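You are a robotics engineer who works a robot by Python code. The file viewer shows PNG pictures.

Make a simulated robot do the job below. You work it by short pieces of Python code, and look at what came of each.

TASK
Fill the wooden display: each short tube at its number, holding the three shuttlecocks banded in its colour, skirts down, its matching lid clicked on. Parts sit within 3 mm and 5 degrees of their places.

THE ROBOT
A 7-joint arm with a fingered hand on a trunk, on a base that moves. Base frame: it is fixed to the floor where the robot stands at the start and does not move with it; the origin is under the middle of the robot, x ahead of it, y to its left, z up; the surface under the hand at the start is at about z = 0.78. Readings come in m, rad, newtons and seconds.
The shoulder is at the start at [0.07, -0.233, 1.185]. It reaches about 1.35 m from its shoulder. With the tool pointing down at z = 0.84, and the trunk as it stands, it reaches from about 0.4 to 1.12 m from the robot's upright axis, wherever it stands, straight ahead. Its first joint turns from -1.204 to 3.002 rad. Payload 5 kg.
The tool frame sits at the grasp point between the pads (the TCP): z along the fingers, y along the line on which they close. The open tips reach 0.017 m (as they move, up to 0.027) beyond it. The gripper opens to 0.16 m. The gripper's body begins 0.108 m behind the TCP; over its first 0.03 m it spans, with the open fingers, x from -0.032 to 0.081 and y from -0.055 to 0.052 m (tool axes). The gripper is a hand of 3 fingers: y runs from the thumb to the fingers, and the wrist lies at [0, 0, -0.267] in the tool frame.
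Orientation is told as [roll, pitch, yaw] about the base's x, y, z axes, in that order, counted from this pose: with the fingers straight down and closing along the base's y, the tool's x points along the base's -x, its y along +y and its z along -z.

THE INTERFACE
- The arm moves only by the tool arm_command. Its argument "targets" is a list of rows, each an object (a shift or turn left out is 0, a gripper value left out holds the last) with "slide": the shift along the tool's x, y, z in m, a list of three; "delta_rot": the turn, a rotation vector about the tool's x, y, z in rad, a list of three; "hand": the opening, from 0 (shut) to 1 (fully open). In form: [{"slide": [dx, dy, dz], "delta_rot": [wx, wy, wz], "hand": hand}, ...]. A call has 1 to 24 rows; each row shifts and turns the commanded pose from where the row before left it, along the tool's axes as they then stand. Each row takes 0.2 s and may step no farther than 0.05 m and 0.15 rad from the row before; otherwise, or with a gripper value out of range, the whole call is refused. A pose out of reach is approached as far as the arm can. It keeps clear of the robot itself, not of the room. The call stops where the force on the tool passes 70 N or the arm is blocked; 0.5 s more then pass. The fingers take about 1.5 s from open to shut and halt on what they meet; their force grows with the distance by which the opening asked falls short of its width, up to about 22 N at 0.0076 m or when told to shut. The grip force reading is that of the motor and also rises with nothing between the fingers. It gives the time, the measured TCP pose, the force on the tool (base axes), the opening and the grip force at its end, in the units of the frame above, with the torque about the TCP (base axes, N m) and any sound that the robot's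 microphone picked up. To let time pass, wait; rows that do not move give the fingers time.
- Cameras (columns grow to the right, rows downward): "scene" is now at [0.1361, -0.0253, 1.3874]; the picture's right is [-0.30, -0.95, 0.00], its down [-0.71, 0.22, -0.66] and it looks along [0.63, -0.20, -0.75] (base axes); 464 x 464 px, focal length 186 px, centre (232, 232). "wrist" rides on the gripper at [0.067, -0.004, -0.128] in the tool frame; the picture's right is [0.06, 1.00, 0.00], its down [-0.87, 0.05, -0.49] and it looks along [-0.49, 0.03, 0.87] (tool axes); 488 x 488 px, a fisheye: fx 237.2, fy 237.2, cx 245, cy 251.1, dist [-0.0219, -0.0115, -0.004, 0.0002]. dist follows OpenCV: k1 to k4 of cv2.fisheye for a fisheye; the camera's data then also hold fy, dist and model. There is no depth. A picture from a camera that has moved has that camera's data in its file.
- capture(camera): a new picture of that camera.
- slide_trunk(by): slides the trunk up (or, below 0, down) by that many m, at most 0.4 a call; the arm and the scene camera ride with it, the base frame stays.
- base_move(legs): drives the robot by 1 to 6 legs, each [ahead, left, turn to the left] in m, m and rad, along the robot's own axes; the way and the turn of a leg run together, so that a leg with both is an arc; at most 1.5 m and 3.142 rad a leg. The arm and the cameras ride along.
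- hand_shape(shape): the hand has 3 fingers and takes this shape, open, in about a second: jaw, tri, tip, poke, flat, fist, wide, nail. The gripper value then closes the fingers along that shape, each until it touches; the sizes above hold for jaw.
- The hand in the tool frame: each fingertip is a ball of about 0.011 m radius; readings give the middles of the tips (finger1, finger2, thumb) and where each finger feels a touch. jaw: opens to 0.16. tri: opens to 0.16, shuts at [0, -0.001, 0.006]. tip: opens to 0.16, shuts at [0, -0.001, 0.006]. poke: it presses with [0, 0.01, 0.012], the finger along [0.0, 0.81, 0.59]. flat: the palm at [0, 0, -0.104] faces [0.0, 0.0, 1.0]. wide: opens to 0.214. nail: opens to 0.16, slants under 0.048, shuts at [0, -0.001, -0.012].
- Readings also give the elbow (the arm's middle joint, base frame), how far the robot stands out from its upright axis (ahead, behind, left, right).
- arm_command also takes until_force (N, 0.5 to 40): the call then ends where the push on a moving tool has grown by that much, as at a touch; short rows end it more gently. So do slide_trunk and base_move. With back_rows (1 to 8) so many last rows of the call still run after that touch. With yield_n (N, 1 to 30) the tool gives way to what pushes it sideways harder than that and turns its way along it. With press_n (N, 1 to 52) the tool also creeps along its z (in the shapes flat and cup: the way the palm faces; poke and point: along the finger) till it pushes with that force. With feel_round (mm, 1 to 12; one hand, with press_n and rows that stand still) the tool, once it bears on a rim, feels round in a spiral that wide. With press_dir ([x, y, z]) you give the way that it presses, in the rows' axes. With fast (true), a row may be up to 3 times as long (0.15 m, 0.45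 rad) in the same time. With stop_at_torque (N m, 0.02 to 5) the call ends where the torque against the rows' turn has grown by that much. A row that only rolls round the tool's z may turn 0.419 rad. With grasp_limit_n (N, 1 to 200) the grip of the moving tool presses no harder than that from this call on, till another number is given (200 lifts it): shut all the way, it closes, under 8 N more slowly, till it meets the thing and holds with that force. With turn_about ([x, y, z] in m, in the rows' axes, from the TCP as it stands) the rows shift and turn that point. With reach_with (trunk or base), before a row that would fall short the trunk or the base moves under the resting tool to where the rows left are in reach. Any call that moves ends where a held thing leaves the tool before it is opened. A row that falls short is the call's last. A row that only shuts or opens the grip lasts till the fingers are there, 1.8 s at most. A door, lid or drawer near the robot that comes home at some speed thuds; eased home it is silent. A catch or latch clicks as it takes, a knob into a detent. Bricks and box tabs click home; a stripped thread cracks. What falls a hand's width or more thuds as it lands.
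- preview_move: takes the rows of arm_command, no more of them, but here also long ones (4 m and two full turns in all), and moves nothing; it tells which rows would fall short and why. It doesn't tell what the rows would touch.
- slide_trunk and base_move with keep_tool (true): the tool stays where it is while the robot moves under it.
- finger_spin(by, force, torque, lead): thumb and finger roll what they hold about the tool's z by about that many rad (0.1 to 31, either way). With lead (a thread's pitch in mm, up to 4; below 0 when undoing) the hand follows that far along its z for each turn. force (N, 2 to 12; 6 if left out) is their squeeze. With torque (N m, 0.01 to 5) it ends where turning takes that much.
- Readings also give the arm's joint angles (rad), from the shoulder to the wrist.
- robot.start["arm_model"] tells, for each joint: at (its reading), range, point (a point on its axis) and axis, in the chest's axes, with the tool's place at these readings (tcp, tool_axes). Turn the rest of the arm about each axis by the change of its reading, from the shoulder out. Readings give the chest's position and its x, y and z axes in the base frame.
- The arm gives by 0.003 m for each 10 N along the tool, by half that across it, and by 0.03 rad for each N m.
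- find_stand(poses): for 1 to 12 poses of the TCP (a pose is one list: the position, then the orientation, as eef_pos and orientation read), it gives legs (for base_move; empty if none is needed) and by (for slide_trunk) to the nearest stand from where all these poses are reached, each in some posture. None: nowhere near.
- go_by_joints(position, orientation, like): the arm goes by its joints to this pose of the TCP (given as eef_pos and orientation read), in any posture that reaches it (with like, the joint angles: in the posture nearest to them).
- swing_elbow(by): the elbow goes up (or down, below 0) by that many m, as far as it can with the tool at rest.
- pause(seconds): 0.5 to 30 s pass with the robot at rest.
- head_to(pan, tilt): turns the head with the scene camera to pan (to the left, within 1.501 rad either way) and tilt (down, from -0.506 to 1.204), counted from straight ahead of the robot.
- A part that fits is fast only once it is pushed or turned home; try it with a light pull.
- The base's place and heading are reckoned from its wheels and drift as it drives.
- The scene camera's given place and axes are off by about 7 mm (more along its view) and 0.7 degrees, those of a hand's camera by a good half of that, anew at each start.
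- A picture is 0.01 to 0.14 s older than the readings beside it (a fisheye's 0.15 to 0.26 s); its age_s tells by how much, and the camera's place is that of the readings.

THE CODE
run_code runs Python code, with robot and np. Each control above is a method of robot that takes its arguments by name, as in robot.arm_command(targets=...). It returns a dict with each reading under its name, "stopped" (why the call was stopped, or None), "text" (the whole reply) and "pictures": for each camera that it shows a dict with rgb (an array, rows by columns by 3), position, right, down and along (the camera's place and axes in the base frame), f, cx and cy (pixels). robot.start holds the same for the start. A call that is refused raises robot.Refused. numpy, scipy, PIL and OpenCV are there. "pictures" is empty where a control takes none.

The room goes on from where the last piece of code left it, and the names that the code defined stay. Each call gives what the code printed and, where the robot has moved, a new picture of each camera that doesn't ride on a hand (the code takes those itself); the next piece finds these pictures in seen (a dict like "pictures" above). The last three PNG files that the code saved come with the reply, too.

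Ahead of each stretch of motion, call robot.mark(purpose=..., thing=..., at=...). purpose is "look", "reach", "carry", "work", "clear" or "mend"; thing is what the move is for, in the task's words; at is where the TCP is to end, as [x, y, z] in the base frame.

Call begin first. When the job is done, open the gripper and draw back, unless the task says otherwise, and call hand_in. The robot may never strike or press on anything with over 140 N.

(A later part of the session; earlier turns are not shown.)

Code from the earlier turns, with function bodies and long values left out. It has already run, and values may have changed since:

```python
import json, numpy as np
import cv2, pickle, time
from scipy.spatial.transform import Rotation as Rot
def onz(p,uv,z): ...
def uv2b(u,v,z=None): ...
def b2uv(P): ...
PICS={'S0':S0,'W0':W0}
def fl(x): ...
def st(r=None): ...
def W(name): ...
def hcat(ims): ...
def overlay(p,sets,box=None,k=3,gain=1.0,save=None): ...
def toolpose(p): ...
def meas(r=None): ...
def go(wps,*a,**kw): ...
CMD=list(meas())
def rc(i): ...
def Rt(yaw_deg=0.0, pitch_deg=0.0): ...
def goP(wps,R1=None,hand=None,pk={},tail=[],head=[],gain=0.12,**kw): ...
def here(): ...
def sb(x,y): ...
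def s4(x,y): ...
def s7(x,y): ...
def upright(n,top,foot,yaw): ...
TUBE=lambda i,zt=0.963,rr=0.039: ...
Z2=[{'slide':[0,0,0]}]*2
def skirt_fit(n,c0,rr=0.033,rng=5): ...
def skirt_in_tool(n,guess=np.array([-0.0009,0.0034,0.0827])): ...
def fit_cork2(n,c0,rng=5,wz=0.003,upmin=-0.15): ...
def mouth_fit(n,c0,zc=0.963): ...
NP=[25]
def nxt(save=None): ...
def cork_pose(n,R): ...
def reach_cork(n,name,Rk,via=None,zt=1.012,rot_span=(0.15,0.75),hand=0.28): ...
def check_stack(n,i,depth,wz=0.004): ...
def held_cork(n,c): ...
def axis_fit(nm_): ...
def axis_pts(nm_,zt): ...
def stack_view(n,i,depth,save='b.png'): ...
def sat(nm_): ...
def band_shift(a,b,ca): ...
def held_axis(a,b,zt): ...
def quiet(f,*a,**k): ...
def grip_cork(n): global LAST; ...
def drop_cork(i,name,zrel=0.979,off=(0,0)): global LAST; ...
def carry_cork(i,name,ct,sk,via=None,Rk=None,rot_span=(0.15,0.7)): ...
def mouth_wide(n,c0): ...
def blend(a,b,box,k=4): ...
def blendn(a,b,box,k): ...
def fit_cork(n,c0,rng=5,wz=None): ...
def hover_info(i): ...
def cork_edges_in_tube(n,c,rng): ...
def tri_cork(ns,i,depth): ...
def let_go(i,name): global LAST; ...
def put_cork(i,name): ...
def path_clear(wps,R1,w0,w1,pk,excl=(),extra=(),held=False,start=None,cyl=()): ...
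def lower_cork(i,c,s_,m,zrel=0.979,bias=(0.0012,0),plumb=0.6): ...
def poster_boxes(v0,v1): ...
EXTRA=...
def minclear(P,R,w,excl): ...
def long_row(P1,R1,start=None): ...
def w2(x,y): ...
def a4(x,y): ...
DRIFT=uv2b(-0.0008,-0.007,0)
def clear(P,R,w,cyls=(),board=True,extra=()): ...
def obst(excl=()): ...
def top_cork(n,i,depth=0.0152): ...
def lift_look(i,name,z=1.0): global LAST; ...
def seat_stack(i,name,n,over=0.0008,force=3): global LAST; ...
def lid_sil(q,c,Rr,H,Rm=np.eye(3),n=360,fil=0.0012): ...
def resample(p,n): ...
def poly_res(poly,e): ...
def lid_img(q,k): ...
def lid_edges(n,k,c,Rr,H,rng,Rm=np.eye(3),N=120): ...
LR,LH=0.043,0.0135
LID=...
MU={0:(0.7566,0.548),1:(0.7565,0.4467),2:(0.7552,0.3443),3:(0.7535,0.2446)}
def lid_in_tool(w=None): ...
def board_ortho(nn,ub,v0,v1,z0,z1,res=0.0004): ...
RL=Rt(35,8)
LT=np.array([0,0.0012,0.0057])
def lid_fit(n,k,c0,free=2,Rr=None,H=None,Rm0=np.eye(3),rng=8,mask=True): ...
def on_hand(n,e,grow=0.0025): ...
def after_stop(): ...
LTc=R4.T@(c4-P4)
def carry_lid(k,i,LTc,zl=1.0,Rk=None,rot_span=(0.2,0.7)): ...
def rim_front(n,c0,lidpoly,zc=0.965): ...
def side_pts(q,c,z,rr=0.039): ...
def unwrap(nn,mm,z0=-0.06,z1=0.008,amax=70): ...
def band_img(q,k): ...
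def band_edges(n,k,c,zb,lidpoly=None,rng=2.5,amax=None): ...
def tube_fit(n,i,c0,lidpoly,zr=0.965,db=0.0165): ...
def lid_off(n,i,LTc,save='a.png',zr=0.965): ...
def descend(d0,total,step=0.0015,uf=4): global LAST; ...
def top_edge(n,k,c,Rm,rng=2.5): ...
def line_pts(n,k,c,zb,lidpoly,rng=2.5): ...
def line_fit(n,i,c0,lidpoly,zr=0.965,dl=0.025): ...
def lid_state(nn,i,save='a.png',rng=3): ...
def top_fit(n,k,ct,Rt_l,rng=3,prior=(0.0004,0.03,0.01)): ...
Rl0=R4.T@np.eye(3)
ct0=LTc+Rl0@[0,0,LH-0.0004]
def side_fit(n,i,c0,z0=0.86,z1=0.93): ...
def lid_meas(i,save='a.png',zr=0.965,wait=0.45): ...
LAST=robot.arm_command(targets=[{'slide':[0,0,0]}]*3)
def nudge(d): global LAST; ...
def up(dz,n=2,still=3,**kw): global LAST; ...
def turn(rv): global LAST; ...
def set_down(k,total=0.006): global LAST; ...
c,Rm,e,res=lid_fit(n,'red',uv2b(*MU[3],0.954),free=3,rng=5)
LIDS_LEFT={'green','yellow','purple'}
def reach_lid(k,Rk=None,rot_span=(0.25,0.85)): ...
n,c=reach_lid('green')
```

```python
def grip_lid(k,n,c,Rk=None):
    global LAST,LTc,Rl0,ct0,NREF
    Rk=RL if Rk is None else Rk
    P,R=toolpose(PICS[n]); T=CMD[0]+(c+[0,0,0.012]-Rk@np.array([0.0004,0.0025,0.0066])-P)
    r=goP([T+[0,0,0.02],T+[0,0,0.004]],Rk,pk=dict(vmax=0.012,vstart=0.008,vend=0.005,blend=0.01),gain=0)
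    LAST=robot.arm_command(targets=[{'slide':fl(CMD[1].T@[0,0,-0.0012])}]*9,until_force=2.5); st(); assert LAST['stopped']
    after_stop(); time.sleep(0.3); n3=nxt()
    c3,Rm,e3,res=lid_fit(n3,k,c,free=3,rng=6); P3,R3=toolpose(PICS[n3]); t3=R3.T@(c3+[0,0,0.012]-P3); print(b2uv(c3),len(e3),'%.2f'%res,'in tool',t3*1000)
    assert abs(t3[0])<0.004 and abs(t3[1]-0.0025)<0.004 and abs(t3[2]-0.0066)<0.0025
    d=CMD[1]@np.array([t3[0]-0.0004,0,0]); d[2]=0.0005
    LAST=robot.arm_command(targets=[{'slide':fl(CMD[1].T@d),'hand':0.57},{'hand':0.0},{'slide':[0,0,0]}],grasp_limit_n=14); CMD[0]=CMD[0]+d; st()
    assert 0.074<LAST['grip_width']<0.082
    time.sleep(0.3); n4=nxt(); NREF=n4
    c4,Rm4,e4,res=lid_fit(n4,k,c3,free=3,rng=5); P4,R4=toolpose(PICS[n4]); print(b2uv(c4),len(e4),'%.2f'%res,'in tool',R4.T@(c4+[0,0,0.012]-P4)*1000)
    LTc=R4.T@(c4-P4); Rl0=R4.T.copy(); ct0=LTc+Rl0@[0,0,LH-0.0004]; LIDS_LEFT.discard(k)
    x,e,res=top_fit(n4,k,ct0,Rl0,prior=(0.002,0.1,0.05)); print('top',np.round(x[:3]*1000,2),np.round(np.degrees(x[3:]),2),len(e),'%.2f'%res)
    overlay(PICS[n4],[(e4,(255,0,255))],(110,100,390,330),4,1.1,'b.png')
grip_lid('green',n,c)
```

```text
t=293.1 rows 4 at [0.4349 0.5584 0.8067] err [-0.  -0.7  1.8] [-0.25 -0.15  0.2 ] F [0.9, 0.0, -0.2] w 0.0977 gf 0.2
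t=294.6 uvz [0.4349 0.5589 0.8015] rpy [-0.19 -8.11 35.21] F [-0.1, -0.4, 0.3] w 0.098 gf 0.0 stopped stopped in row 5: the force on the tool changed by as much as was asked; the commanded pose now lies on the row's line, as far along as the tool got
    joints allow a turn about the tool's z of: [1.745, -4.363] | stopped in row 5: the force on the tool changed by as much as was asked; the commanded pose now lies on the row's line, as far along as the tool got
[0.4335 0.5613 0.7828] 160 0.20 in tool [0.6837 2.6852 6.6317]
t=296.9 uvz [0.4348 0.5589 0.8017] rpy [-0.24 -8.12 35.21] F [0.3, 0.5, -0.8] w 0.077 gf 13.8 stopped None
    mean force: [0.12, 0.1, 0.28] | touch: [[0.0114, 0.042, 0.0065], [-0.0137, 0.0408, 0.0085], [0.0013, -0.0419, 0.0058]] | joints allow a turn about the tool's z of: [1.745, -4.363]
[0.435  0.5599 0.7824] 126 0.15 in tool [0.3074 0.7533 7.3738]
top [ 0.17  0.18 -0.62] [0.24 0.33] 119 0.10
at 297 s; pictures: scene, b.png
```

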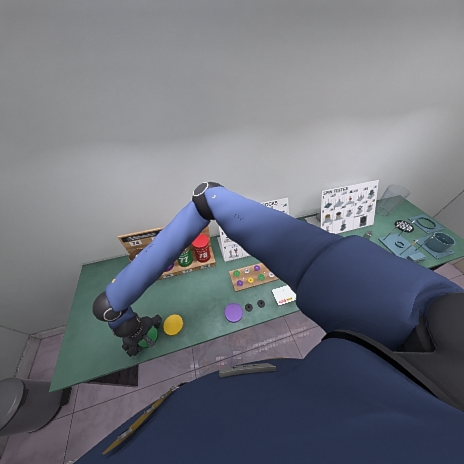

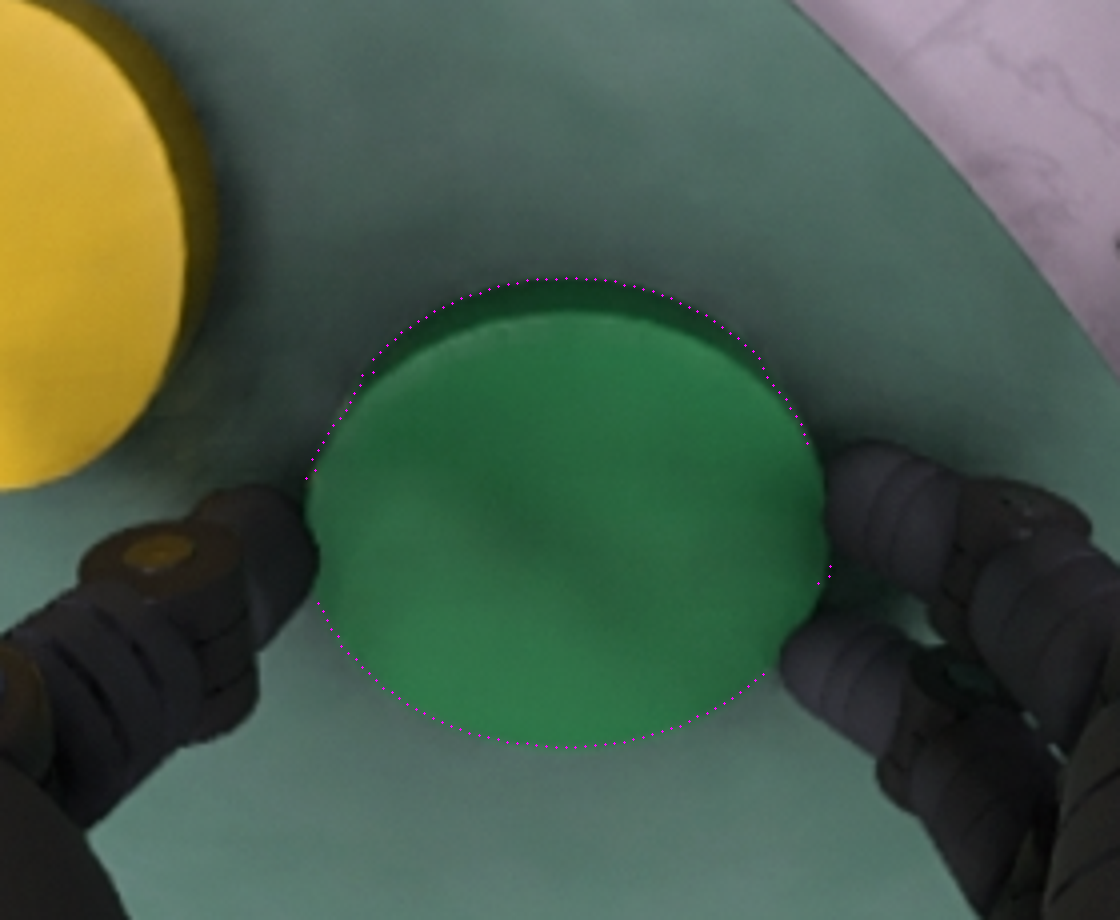

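```python
# reference: the snapped red lid (W129), its own in-hand pose
P_,R_=toolpose(PICS['W115']); c_,_,_,_=lid_fit('W115','red',P_+R_@np.array([0.00217,0.0032,0.0189]),free=3,rng=3); Lr=R_.T@(c_-P_); Rr0=R_.T.copy(); ctr=Lr+Rr0@[0,0,LH-0.0004]
for nn in ['W127','W128','W129']:
    x,e,res=top_fit(nn,'red',ctr,Rr0,prior=(0.003,0.1,0.05)); P,R=toolpose(PICS[nn]); dx=x[:3]-np.array([0.17,0.14,-0.65])*1e-3; cl=P+R@(Lr+dx)
    mm,e,res2=line_fit(nn,3,uv2b(*MU[3],0),None,cl[2]+0.012); print(nn,np.round(dx*1000,2),np.round(np.degrees(x[3:]),2),'offset uv',np.round(b2uv(cl-mm)*1000,2),'tool',np.round(Rt(35,0).T@(cl-mm)*1000,2),len(e),'%.2f'%res2)
r=carry_lid('green',2,LTc,zl=0.981)
LAST=robot.arm_command(targets=[{'slide':[0,0,0]}])
o=lid_meas(2,wait=0.3)
x,e,res=top_fit('W%d'%NP[0],'green',ct0,Rl0,prior=(0.002,0.1,0.05)); print('top',np.round(x[:3]*1000,2),np.round(np.degrees(x[3:]),2),len(e),'%.2f'%res)
```

```text
W127 [ 0.09 -0.69 -1.09] [-1.4   0.43] offset uv [  1.57   0.96 -12.  ] tool [-1.84 -0.12 12.  ] 51 0.10
W128 [-0.16 -0.43  0.2 ] [-1.39  0.07] offset uv [  1.75   1.09 -12.  ] tool [-2.06 -0.11 12.  ] 51 0.10
W129 [ 0.1  -0.66 -0.19] [-2.1  -0.27] offset uv [  1.57   0.68 -12.  ] tool [-1.67 -0.34 12.  ] 48 0.15
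16 [(235.2, 1), (235.2, 1), (233.6, 1), (217.3, 1), (187.7, 1), (157.4, 1), (127.2, 1), (99.1, 1), (78.7, 2), (49.7, 2), (38.6, 2), (37.2, 2), (22.9, 4), (11.1, 4), (6.3, 4), (4.9, 4)]
lid clearance 0.012999999999999567
Traceback (most recent call last):
  File "code127", line 6, in <module>
    r=carry_lid('green',2,LTc,zl=0.981)
  File "code104", line 12, in carry_lid
    print('lid clearance',mn); assert mn>0.02
                                      ^^^^^^^
AssertionError
at 297 s; pictures: none, as the robot has not moved
```

```python
AIM=Rt(35,0)@np.array([-0.0012,0,0]); print(b2uv(AIM))
def carry_lid(k,i,LTc,zl=0.981,Rk=None,rot_span=(0.2,0.7)):
    Rk=RL if Rk is None else Rk
    hu=b2uv(uv2b(*MU[i],zl)-Rk@LTc); h=here(); d=(hu-h)[:2]; d/=np.linalg.norm(d); zt=hu[2]-zl+1.012
    wp=[(h[0],h[1],0.90),(hu[0]-0.16*d[0],hu[1]-0.16*d[1],zt+0.005),(hu[0],hu[1],zt),tuple(hu)]
    pk=dict(blend=[0.06,0.08,0.022],vend=0.005,vstart=0.012,rot_span=rot_span)
    rows=path_clear(wp,Rk,0.08,0.08,pk,[],EXTRA)
    P,R=CMD; mn=1
    for row in rows:
        P=P+R@np.array(row['slide']); R=R@Rot.from_rotvec(row['delta_rot']).as_matrix(); s=b2uv(P+R@LTc)
        for j in range(4): mn=min(mn,max(np.hypot(s[0]-MU[j][0],s[1]-MU[j][1])-0.086,s[2]-0.968))
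    print('lid clearance',mn); assert mn>0.01
    robot.mark(purpose='carry',thing=k+' lid',at=fl(uv2b(*MU[i],0.953)-Rk@LTc))
    return go(wp,Rk,pk=pk,tail=[{'slide':[0,0,0]}]*3,gain=0.0)
r=carry_lid('green',2,LTc)
o=lid_meas(2,wait=0.3)
def show_top(k):
    x,e,res=top_fit('W%d'%NP[0],k,ct0,Rl0,prior=(0.002,0.1,0.05)); print('top',np.round(x[:3]*1000,2),np.round(np.degrees(x[3:]),2),len(e),'%.2f'%res); return x
x=show_top('green')
```

```text
[0.001  0.0007 0.    ]
17 [(235.2, 1), (235.2, 1), (233.9, 1), (219.2, 1), (191.8, 1), (163.1, 1), (134.2, 1), (107.7, 1), (89.3, 1), (67.6, 2), (53.8, 2), (51.0, 4), (26.0, 4), (11.4, 4), (6.9, 4), (5.8, 4), (4.9, 4)]
lid clearance 0.012999999999999567
t=301.1 rows 17 at [0.7554 0.3424 1.0005] err [ 0.3 -0.8  0.2] [ 0.23 -0.07 -0.23] F [-1.1, 0.4, -0.1] w 0.0768 gf 14.0
    mean force: [0.04, 0.01, 0.08] | touch: [[0.0116, 0.0416, 0.0057], [-0.0133, 0.0416, 0.0087], [0.0015, -0.0415, 0.006]]
W134 lid-tube uv [ 0.39  0.41 16.17] tube [0.7551 0.3432 0.965 ] 53 res 0.12
top [-0.13  0.09  0.35] [-0.97  0.72] 119 0.20
at 301 s; pictures: scene, a.png
```

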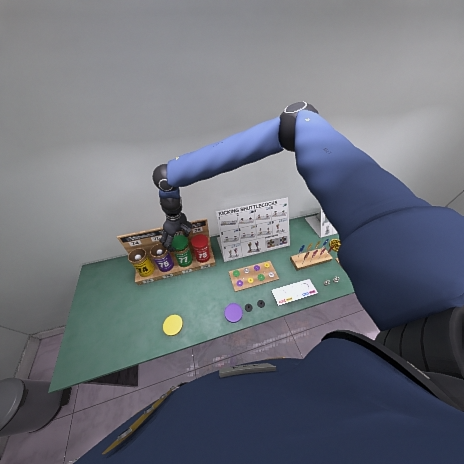

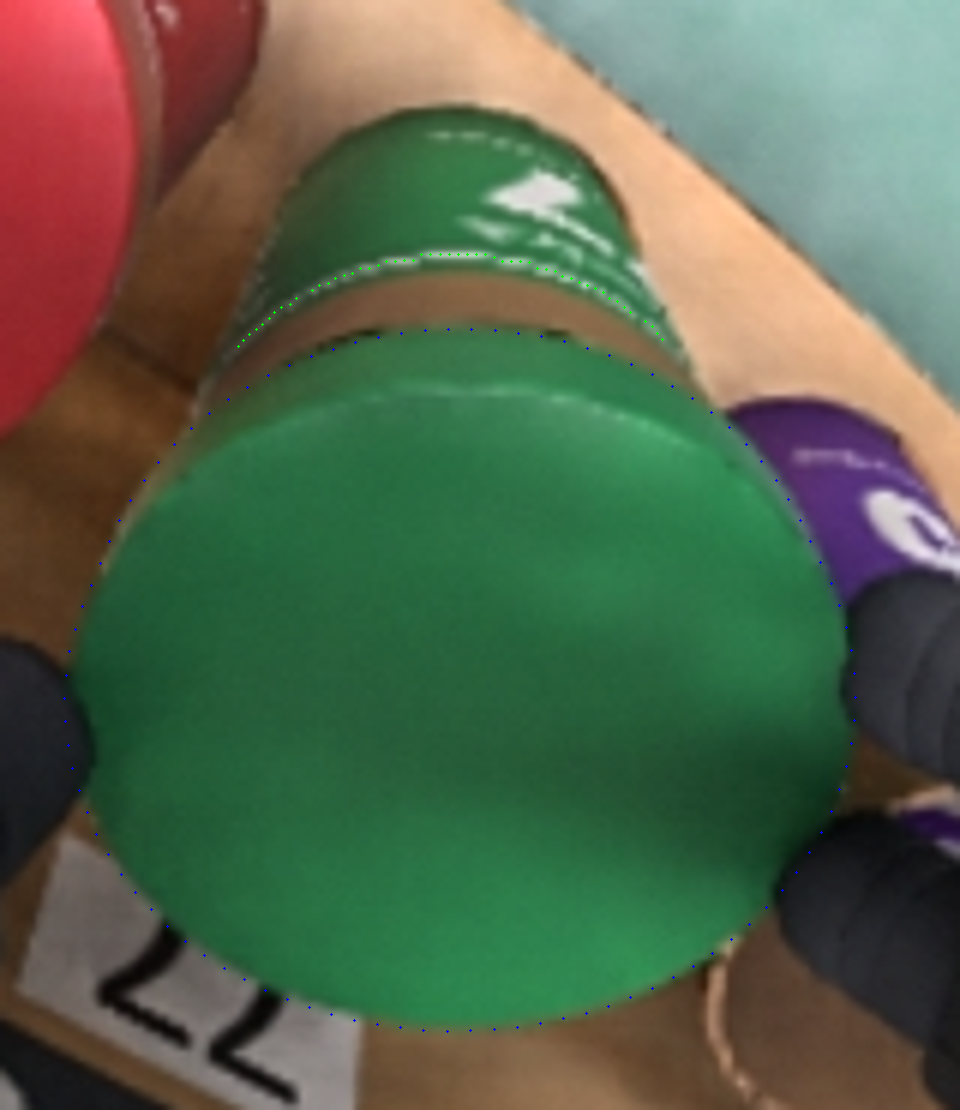

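```python
def lower_lid(o,zto=0.003,rx=0.010):
    Rn=CMD[1]@Rot.from_rotvec([rx,0,0]).as_matrix(); d=AIM-o-(Rn-CMD[1])@LTc; d[2]=zto-o[2]
    print('shift',b2uv(d)*1000); assert np.linalg.norm(d[:2])<0.005
    return goP([CMD[0]+np.r_[d[:2],0.45*d[2]],CMD[0]+d],Rn,pk=dict(vmax=0.006,vstart=0.004,vend=0.003,blend=0.002,rot_span=(0,0.6)),tail=[{'slide':[0,0,0]}]*3,gain=0)
r=lower_lid(o)
o=lid_meas(2,wait=0.3); x=show_top('green')
```

```text
shift [  0.4835   0.4358 -13.17  ]
t=302.5 rows 4 at [0.7563 0.3443 0.9876] err [0.7 0.6 0.4] [ 0.1  -0.02 -0.24] F [0.5, 0.3, 0.6] w 0.0768 gf 14.3
    mean force: [0.04, 0.21, -0.11] | touch: [[0.0125, 0.0422, 0.006], [-0.0132, 0.0408, 0.0082], [0.0007, -0.0413, 0.0054]]
W135 lid-tube uv [1.45 0.2  3.21] tube [0.755 0.345 0.965] 52 res 0.19
top [ 0.09  0.13 -0.45] [-0.73  0.83] 121 0.28
at 303 s; pictures: scene, a.png
```

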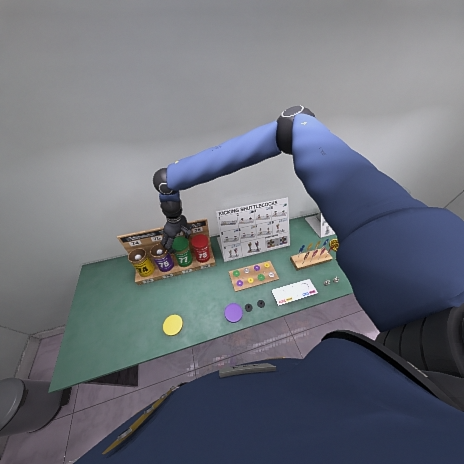

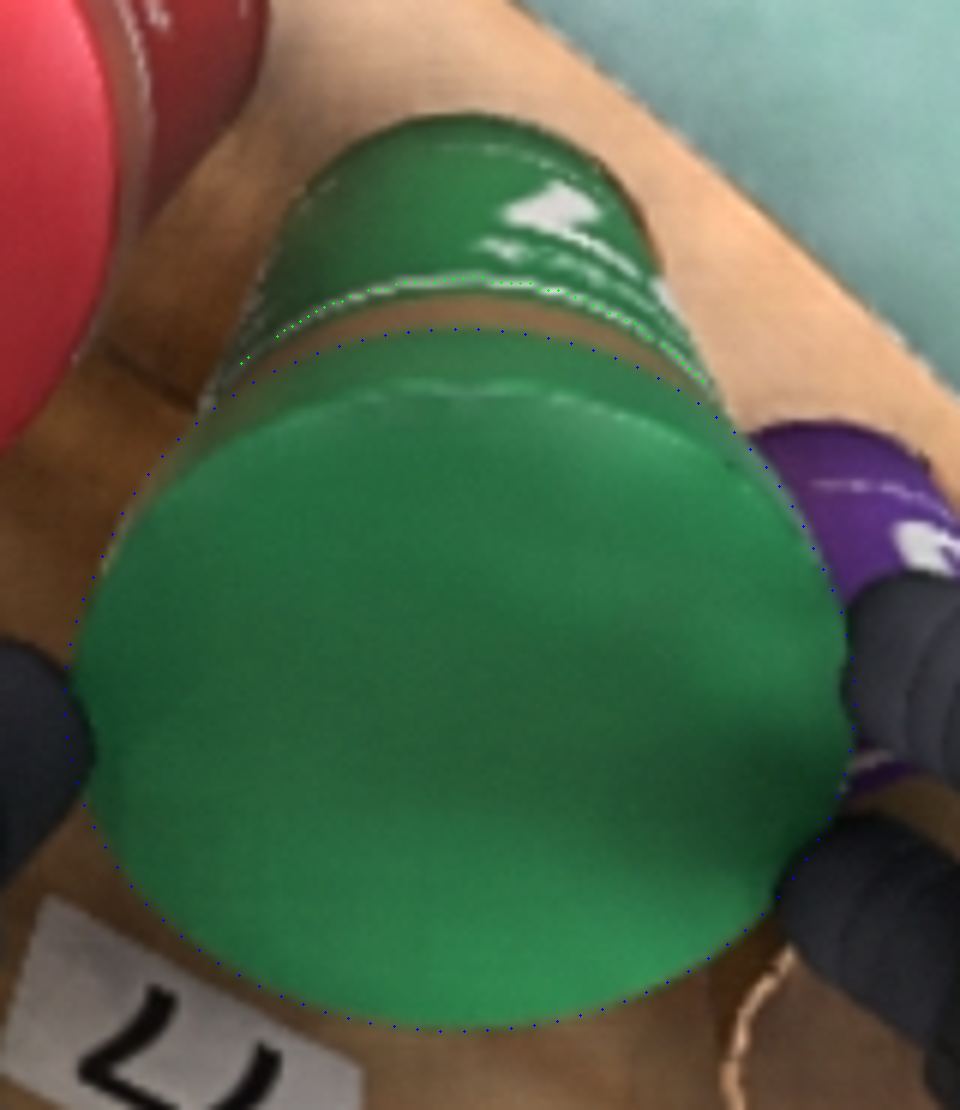

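```python
def descend(d0,total,step=0.0015,uf=4):
    global LAST
    nn=int(round((total-0.001)/step))
    rows=[{'slide':fl(CMD[1].T@np.r_[d0[:2],-0.001])}]+[{'slide':fl(CMD[1].T@[0,0,-step])}]*nn
    z0=meas()[0][2]; LAST=robot.arm_command(targets=rows,until_force=uf); st()
    z1=meas()[0][2]; dz=(z1-z0-max(0,LAST['force'][2])*0.0003) if LAST['stopped'] else -0.001-nn*step
    CMD[0]=CMD[0]+np.r_[d0[:2],dz]; print('went down %.1f mm'%((z0-z1)*1000),LAST.get('ft_torque'))
robot.mark(purpose='work',thing='green lid',at=fl(CMD[0]-[0,0,0.015]))
descend(0.8*(AIM-o),0.0195,uf=7)
o=lid_meas(2,wait=0.3); x=show_top('green')
```

```text
t=306.0 uvz [0.7558 0.3433 0.9722] rpy [-0.32 -8.01 34.88] F [-0.6, -0.3, 2.7] w 0.0768 gf 13.7 stopped stopped in row 13: the force on the tool changed by as much as was asked; the commanded pose now lies on the row's line, as far along as the tool got
    touch: [[0.0119, 0.0415, 0.0066], [-0.0131, 0.0412, 0.0081], [0.001, -0.0422, 0.0054]] | joints allow a turn about the tool's z of: [2.269, -4.014] | heard: snap | stopped in row 13: the force on the tool changed by as much as was asked; the commanded pose now lies on the row's line, as far along as the tool got
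went down 15.3 mm [0.02, 0.0, -0.01]
W136 lid-tube uv [  1.6    1.03 -12.11] tube [0.7544 0.3432 0.965 ] 43 res 0.11
top [ 0.18  0.07 -1.52] [-0.79  0.42] 114 0.19
at 306 s; pictures: scene, a.png
```

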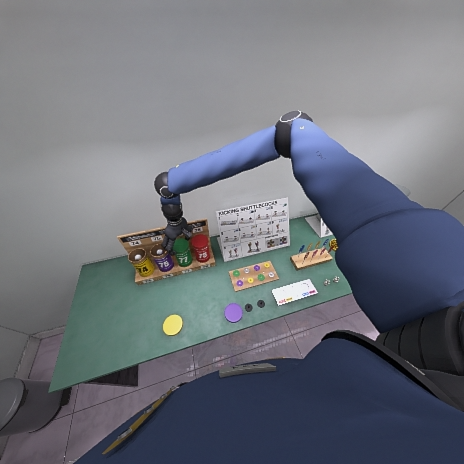

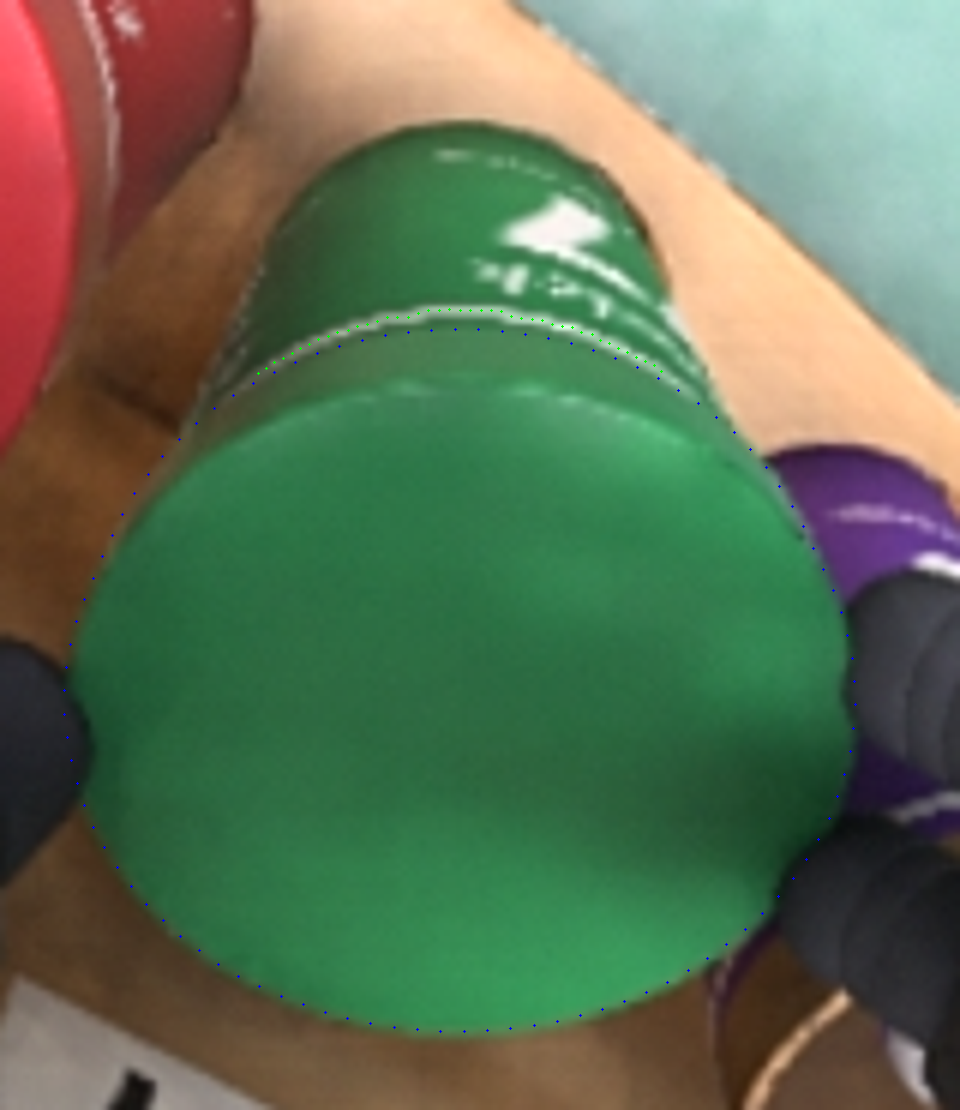

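```python
def pull_check(k,dz=0.0045):
    a='W%d'%NP[0]; up(dz,2,4); time.sleep(0.3); b=nxt()
    hcat([overlay(PICS[j],[],(200,120,310,190),8,1.4) for j in(a,b)]).save('a.png')
pull_check('green')
```

```text
t=307.3 uvz [0.7548 0.344  0.9744] rpy [-0.43 -8.04 34.89] F [-0.7, -0.3, -0.3] w 0.0767 gf 13.9 stopped None
    mean force: [-0.05, 0.3, -0.53] | touch: [[0.0123, 0.0419, 0.0068], [-0.0131, 0.0411, 0.0077], [0.0006, -0.0421, 0.0055]] | joints allow a turn about the tool's z of: [2.269, -4.014]
at 307 s; pictures: scene, a.png
```

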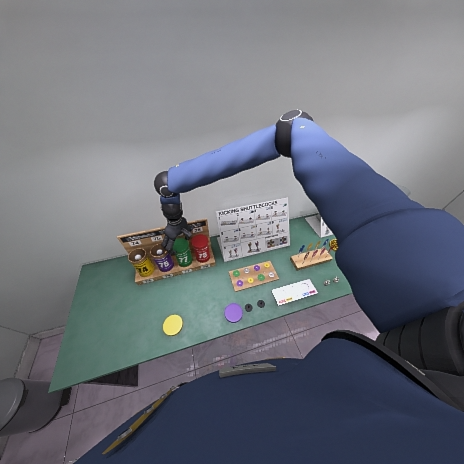

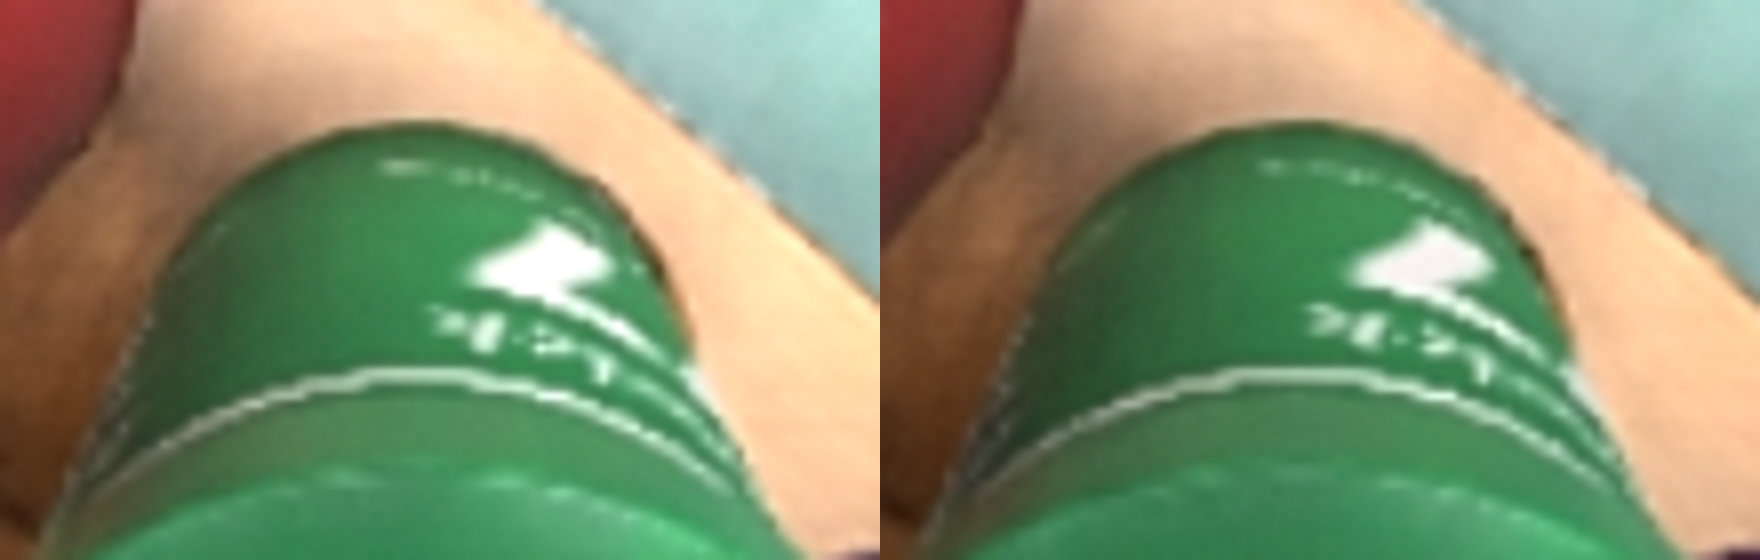

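```python
def set_down(k,d0=np.zeros(3),total=0.007):
    global LAST
    rows=([{'slide':fl(CMD[1].T@d0)}] if np.linalg.norm(d0)>0 else [])+[{'slide':fl(CMD[1].T@[0,0,-0.001])}]*int(round(total/0.001))
    LAST=robot.arm_command(targets=rows,until_force=2); st()
    Pm,Rm=meas(); CMD[0]=np.r_[(CMD[0]+d0)[:2],Pm[2]] if LAST['stopped'] else CMD[0]+d0-[0,0,total]
    robot.mark(purpose='clear',thing=k+' lid',at=fl(CMD[0]+[0,0,0.05]))
    LAST=robot.arm_command(targets=[{'hand':0.56}]); st()
    time.sleep(0.3); n=nxt(); overlay(PICS[n],[],(150,110,360,310),5,1.3,'b.png'); return n
n=set_down('green',uv2b(0,0.001,0))
s=seen['scene']
print([b2uv(onz(s,np.array([p]),0.785)[0]) for p in [(248.2,307.9),(260.5,304.3),(233.1,313.2)]])
```

```text
t=309.1 uvz [0.755  0.345  0.9728] rpy [-0.45 -7.96 34.88] F [0.3, -0.1, -1.4] w 0.0767 gf 14.5 stopped stopped in row 6: the force on the tool changed by as much as was asked; the commanded pose now lies on the row's line, as far along as the tool got
    touch: [[0.0117, 0.0422, 0.0065], [-0.0131, 0.0405, 0.0081], [0.0006, -0.0416, 0.0065]] | joints allow a turn about the tool's z of: [2.269, -4.014] | stopped in row 6: the force on the tool changed by as much as was asked; the commanded pose now lies on the row's line, as far along as the tool got
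t=310.2 uvz [0.755  0.3449 0.9728] rpy [-0.49 -7.96 34.87] F [-0.2, -0.1, 0.6] w 0.0891 gf 0.0 stopped None
    mean force: [-0.01, -0.03, -0.02] | joints allow a turn about the tool's z of: [2.269, -4.014]
[array([0.4215, 0.0933, 0.785 ]), array([0.4192, 0.0294, 0.785 ]), array([0.4204, 0.1709, 0.785 ])]
at 310 s; pictures: scene, b.png
```

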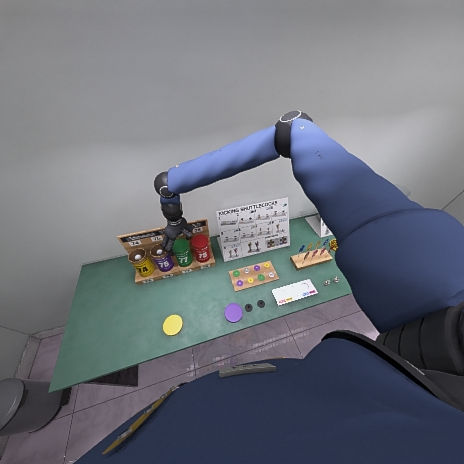

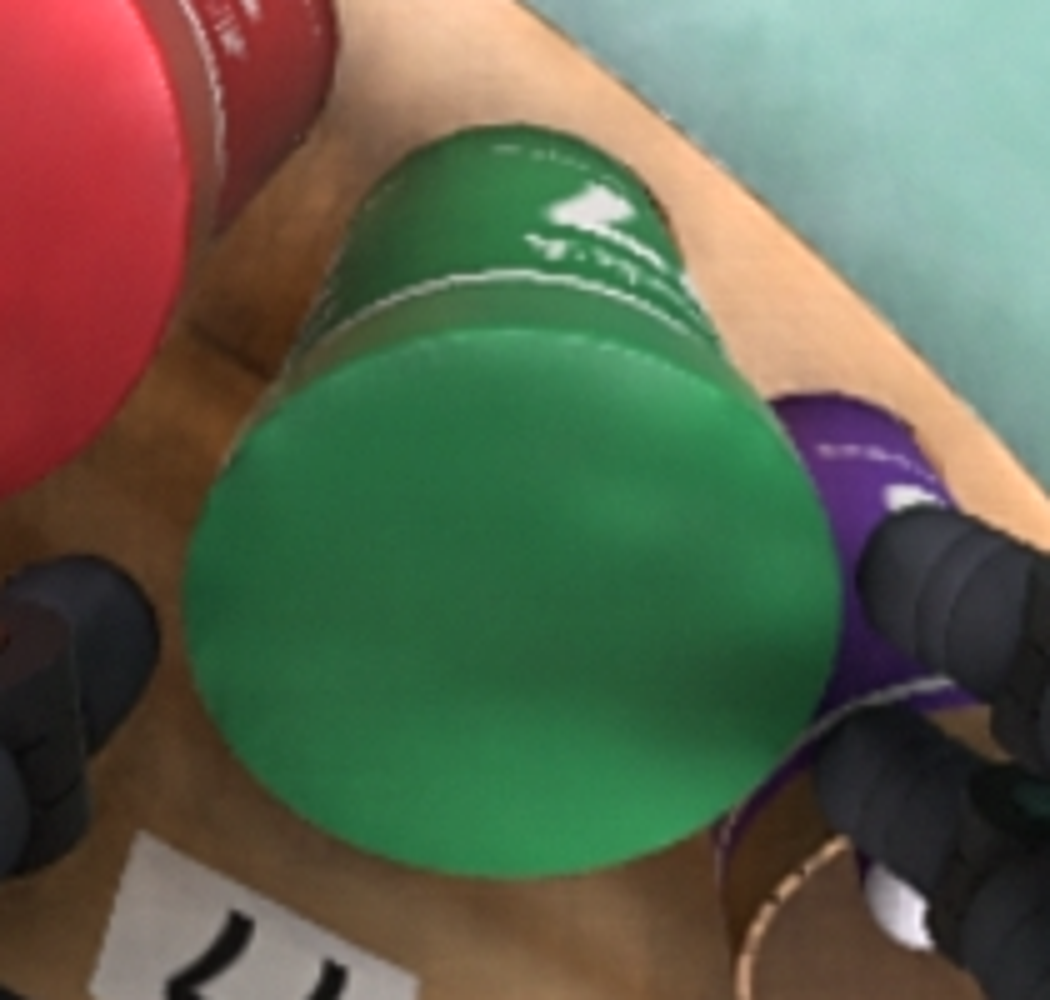

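```python
n,c=reach_lid('purple')
```

```text
14 [(3.5, 5), (5.5, 5), (23.9, 5), (39.9, 3), (41.4, 3), (64.6, 3), (99.5, 3), (139.6, 3), (181.2, 3), (189.8, 4), (189.7, 4), (185.3, 4), (180.7, 4), (178.2, 4)]
at grasp [172.1]
t=313.7 rows 14 at [0.4181 0.1649 0.8309] err [-0.2 -0.2 -1.1] [-0.02 -0.04 -0.21] F [-1.0, -0.1, -0.1] w 0.0981 gf 0.0
    mean force: [0.33, 0.06, 0.09]
W139 [0.4182 0.169  0.7833] 160 0.10432361531584222
at 314 s; pictures: scene, a.png
```

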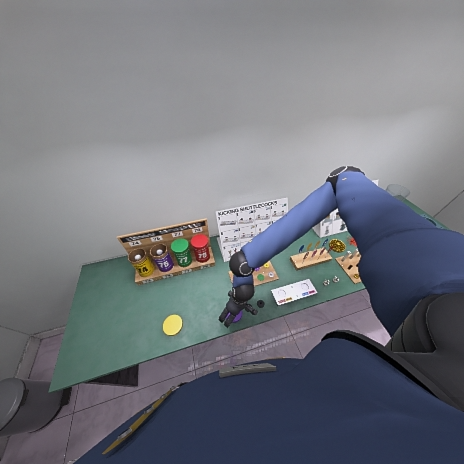

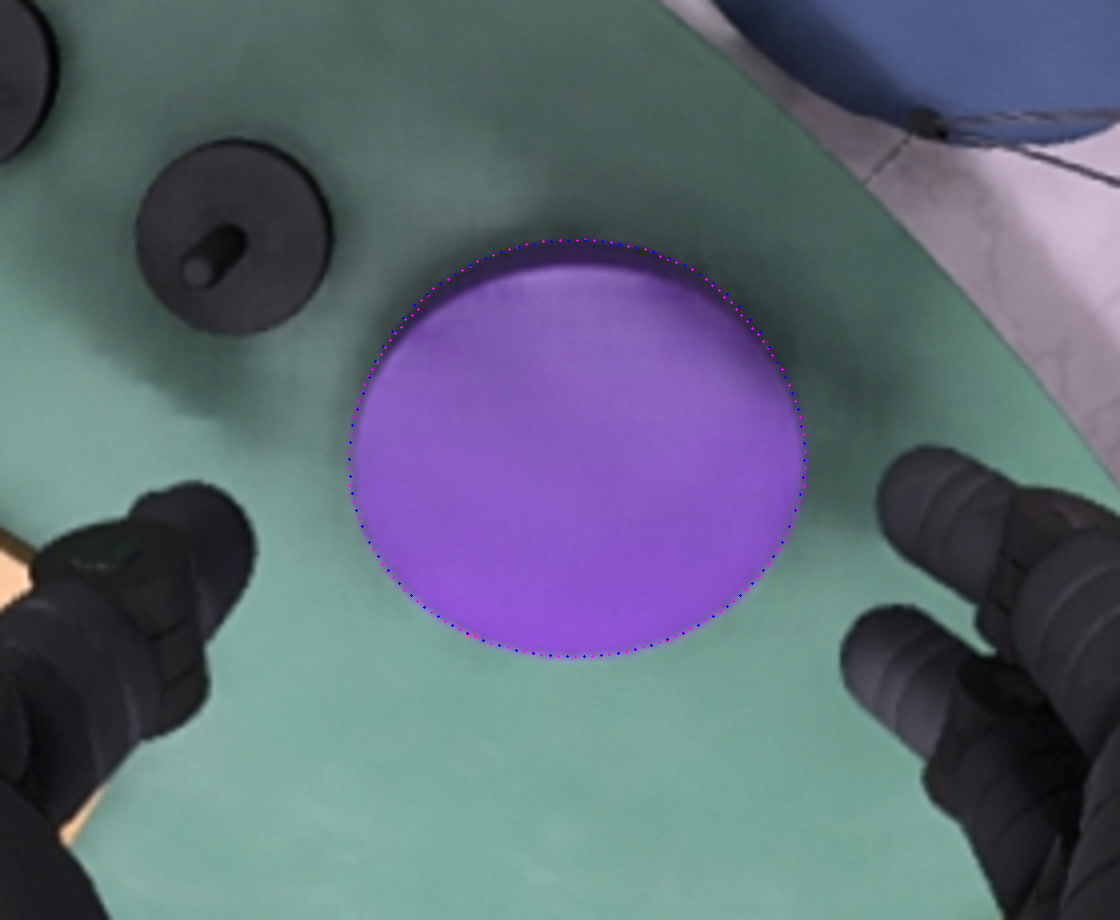

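```python
grip_lid('purple',n,c)
r=carry_lid('purple',1,LTc)
o=lid_meas(1,wait=0.3); x=show_top('purple')
```

```text
t=314.8 rows 4 at [0.42   0.1679 0.8046] err [ 0.6  1.1 -2.2] [-0.03  0.06 -0.19] F [0.6, 0.2, -0.6] w 0.0981 gf 0.1
t=316.5 uvz [0.4189 0.1656 0.802 ] rpy [ 0.07 -7.96 34.8 ] F [0.4, -0.8, 0.7] w 0.0982 gf 0.0 stopped stopped in row 6: the force on the tool changed by as much as was asked; the commanded pose now lies on the row's line, as far along as the tool got
    touch: [[0.021, 0.0638, 0.0182], -, -] | joints allow a turn about the tool's z of: [2.269, -3.84] | stopped in row 6: the force on the tool changed by as much as was asked; the commanded pose now lies on the row's line, as far along as the tool got
[0.4184 0.1692 0.7838] 159 0.11 in tool [-0.7251  3.2237  6.353 ]
t=317.9 uvz [0.4198 0.1667 0.8032] rpy [-0.03 -8.06 34.74] F [-1.3, -0.4, 0.9] w 0.0781 gf 13.9 stopped None
    mean force: [0.13, -0.21, 0.85] | touch: [[0.0124, 0.0445, 0.0064], [-0.0118, 0.0433, 0.0088], [0.0004, -0.0405, 0.0059]] | joints allow a turn about the tool's z of: [2.269, -3.84]
[0.4183 0.1696 0.7838] 127 0.10 in tool [0.6129 3.3135 7.4263]
top [ 0.21  0.22 -0.84] [0.14 0.61] 123 0.10
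18 [(239.3, 6), (241.0, 6), (244.7, 6), (244.1, 6), (222.1, 3), (185.7, 3), (150.7, 3), (118.8, 3), (94.2, 3), (79.6, 3), (61.5, 2), (53.3, 2), (45.2, 4), (21.9, 4), (8.3, 4), (3.9, 4), (2.8, 4), (2.0, 4)]
lid clearance 0.012999999999999678
t=322.2 rows 18 at [0.7579 0.4422 1.0003] err [-0.1 -1.6 -0.1] [-0.08 -0.08 -0.21] F [1.2, 0.2, -1.4] w 0.0776 gf 14.1
    mean force: [0.24, 0.15, -0.35] | touch: [[0.0123, 0.0444, 0.0074], [-0.0123, 0.0437, 0.0092], [-0.0012, -0.0397, 0.0071]]
W142 lid-tube uv [ 1.19 -0.6  15.9 ] tube [0.7552 0.4457 0.965 ] 52 res 0.11
top [-0.22  0.01  0.33] [-0.72  1.73] 120 0.19
at 322 s; pictures: scene, b.png, a.png
```

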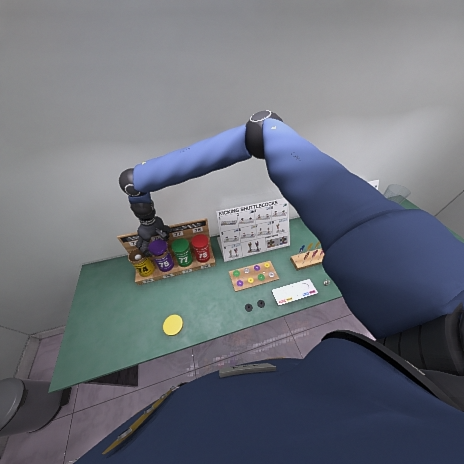

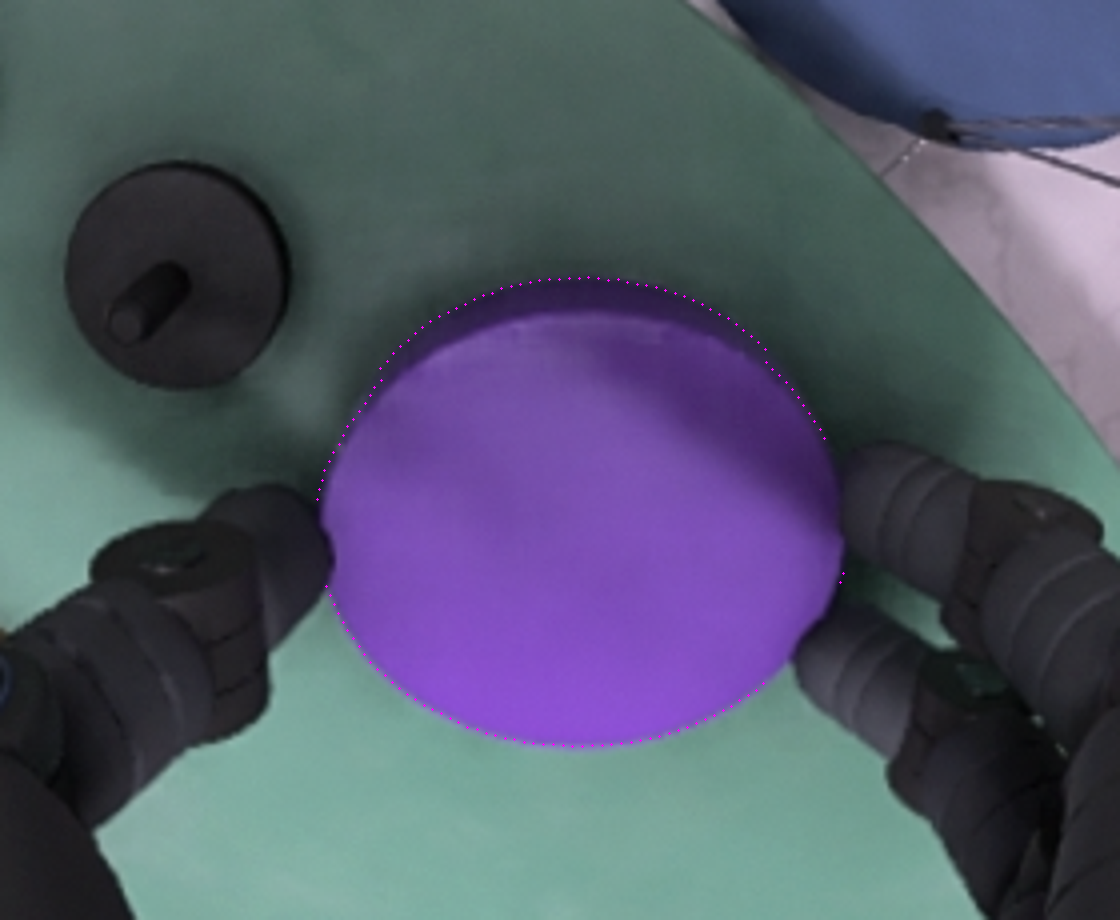

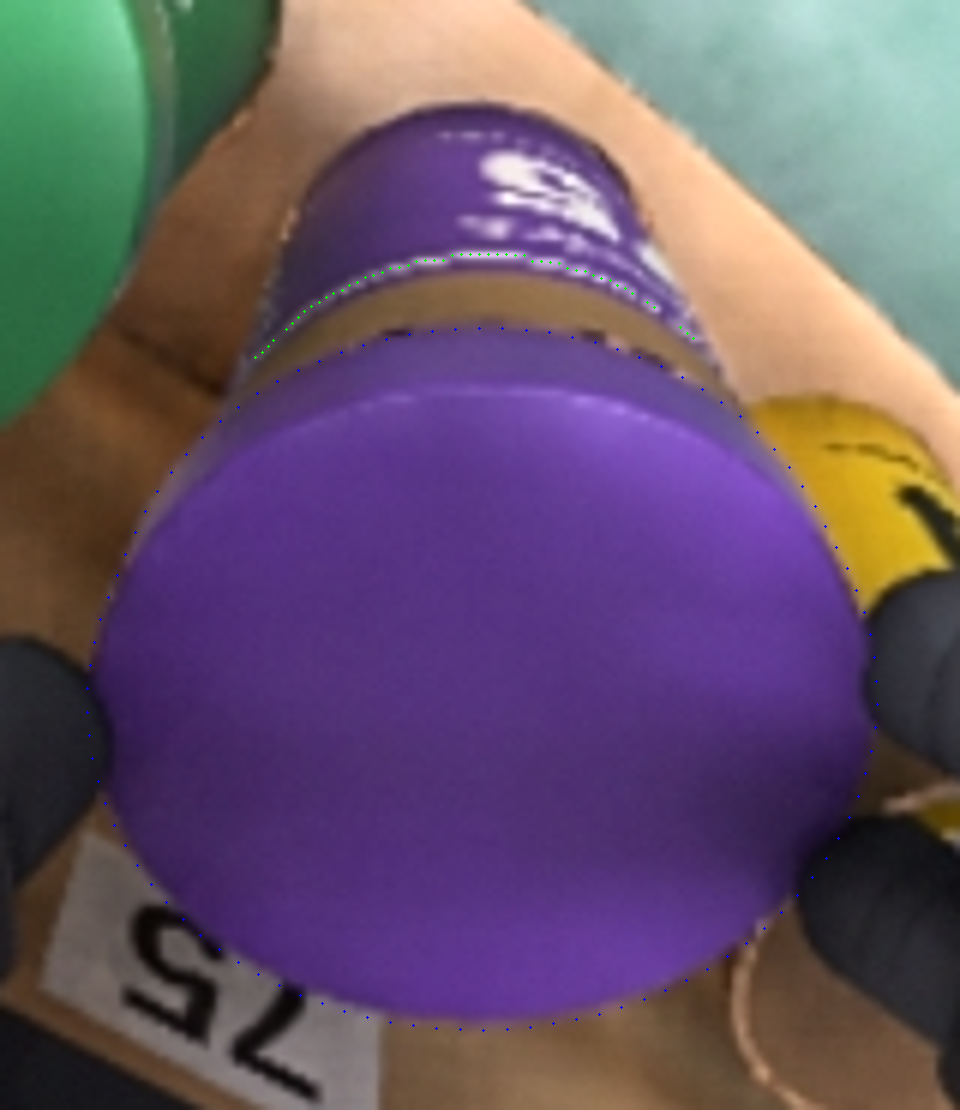

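```python
AIM=uv2b(0.00115,0.0008,0)
r=lower_lid(o,rx=0.009)
o=lid_meas(1,wait=0.3); x=show_top('purple')
```

```text
shift [ -0.1424   1.537  -12.9034]
t=323.7 rows 4 at [0.7572 0.4453 0.9868] err [-0.7  0.  -0.7] [ 0.13 -0.12 -0.14] F [0.7, 0.3, -0.6] w 0.0776 gf 14.1
    mean force: [0.32, -0.28, -0.06] | touch: [[0.0131, 0.0437, 0.008], [-0.0111, 0.044, 0.0092], [-0.0008, -0.0406, 0.0075]]
W143 lid-tube uv [1.08 1.25 2.35] tube [0.7547 0.4469 0.965 ] 52 res 0.10
top [-0.29 -0.05  0.3 ] [-0.51  1.31] 124 0.19
at 324 s; pictures: scene, a.png
```

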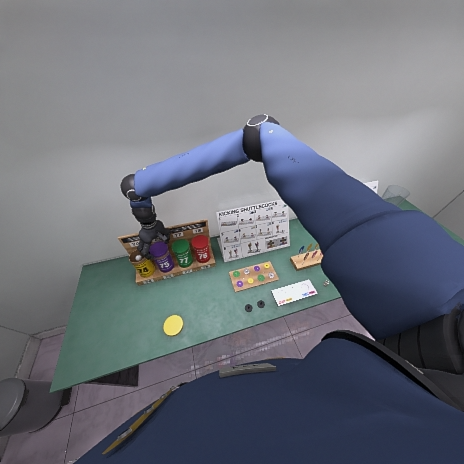

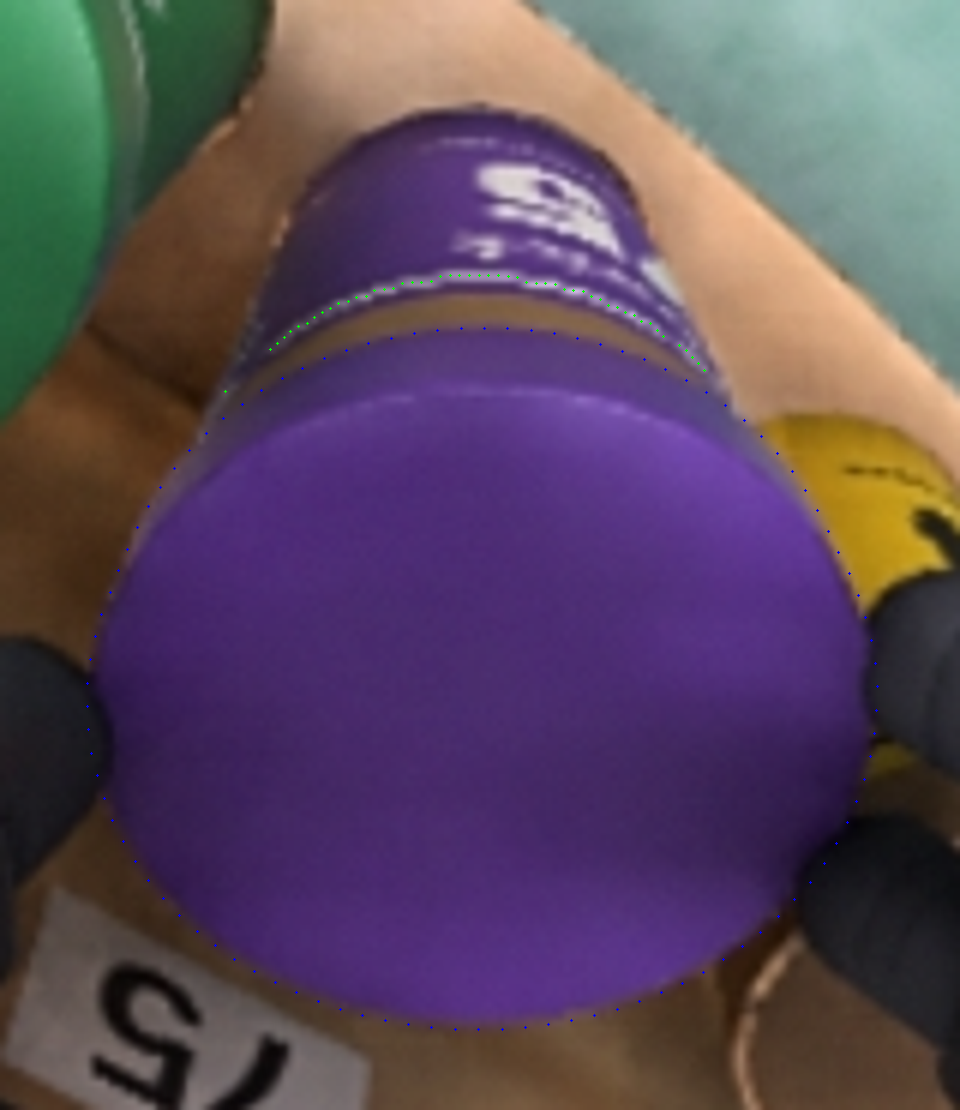

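```python
robot.mark(purpose='work',thing='purple lid',at=fl(CMD[0]-[0,0,0.015]))
descend(0.8*(AIM-o),0.0195,uf=7); snapped='snap' in LAST['text']
o=lid_meas(1,'b.png',wait=0.3); x=show_top('purple')
if snapped: pull_check('purple',0.005)
```

```text
t=325.6 uvz [0.7588 0.4455 0.9852] rpy [-0.05 -8.05 34.86] F [0.1, -0.9, 3.4] w 0.0773 gf 14.3 stopped stopped in row 7: the force on the tool changed by as much as was asked; the commanded pose now lies on the row's line, as far along as the tool got
    touch: [[0.0134, 0.0448, 0.0071], [-0.0121, 0.0442, 0.0069], [-0.0013, -0.0396, 0.0084]] | joints allow a turn about the tool's z of: [2.269, -4.189] | stopped in row 7: the force on the tool changed by as much as was asked; the commanded pose now lies on the row's line, as far along as the tool got
went down 1.8 mm [0.11, 0.01, -0.03]
W144 lid-tube uv [0.98 0.05 0.88] tube [0.7559 0.4487 0.965 ] 49 res 0.19
top [-0.5  -0.69  0.11] [-1.88 -0.5 ] 121 0.19
at 326 s; pictures: scene, b.png
```

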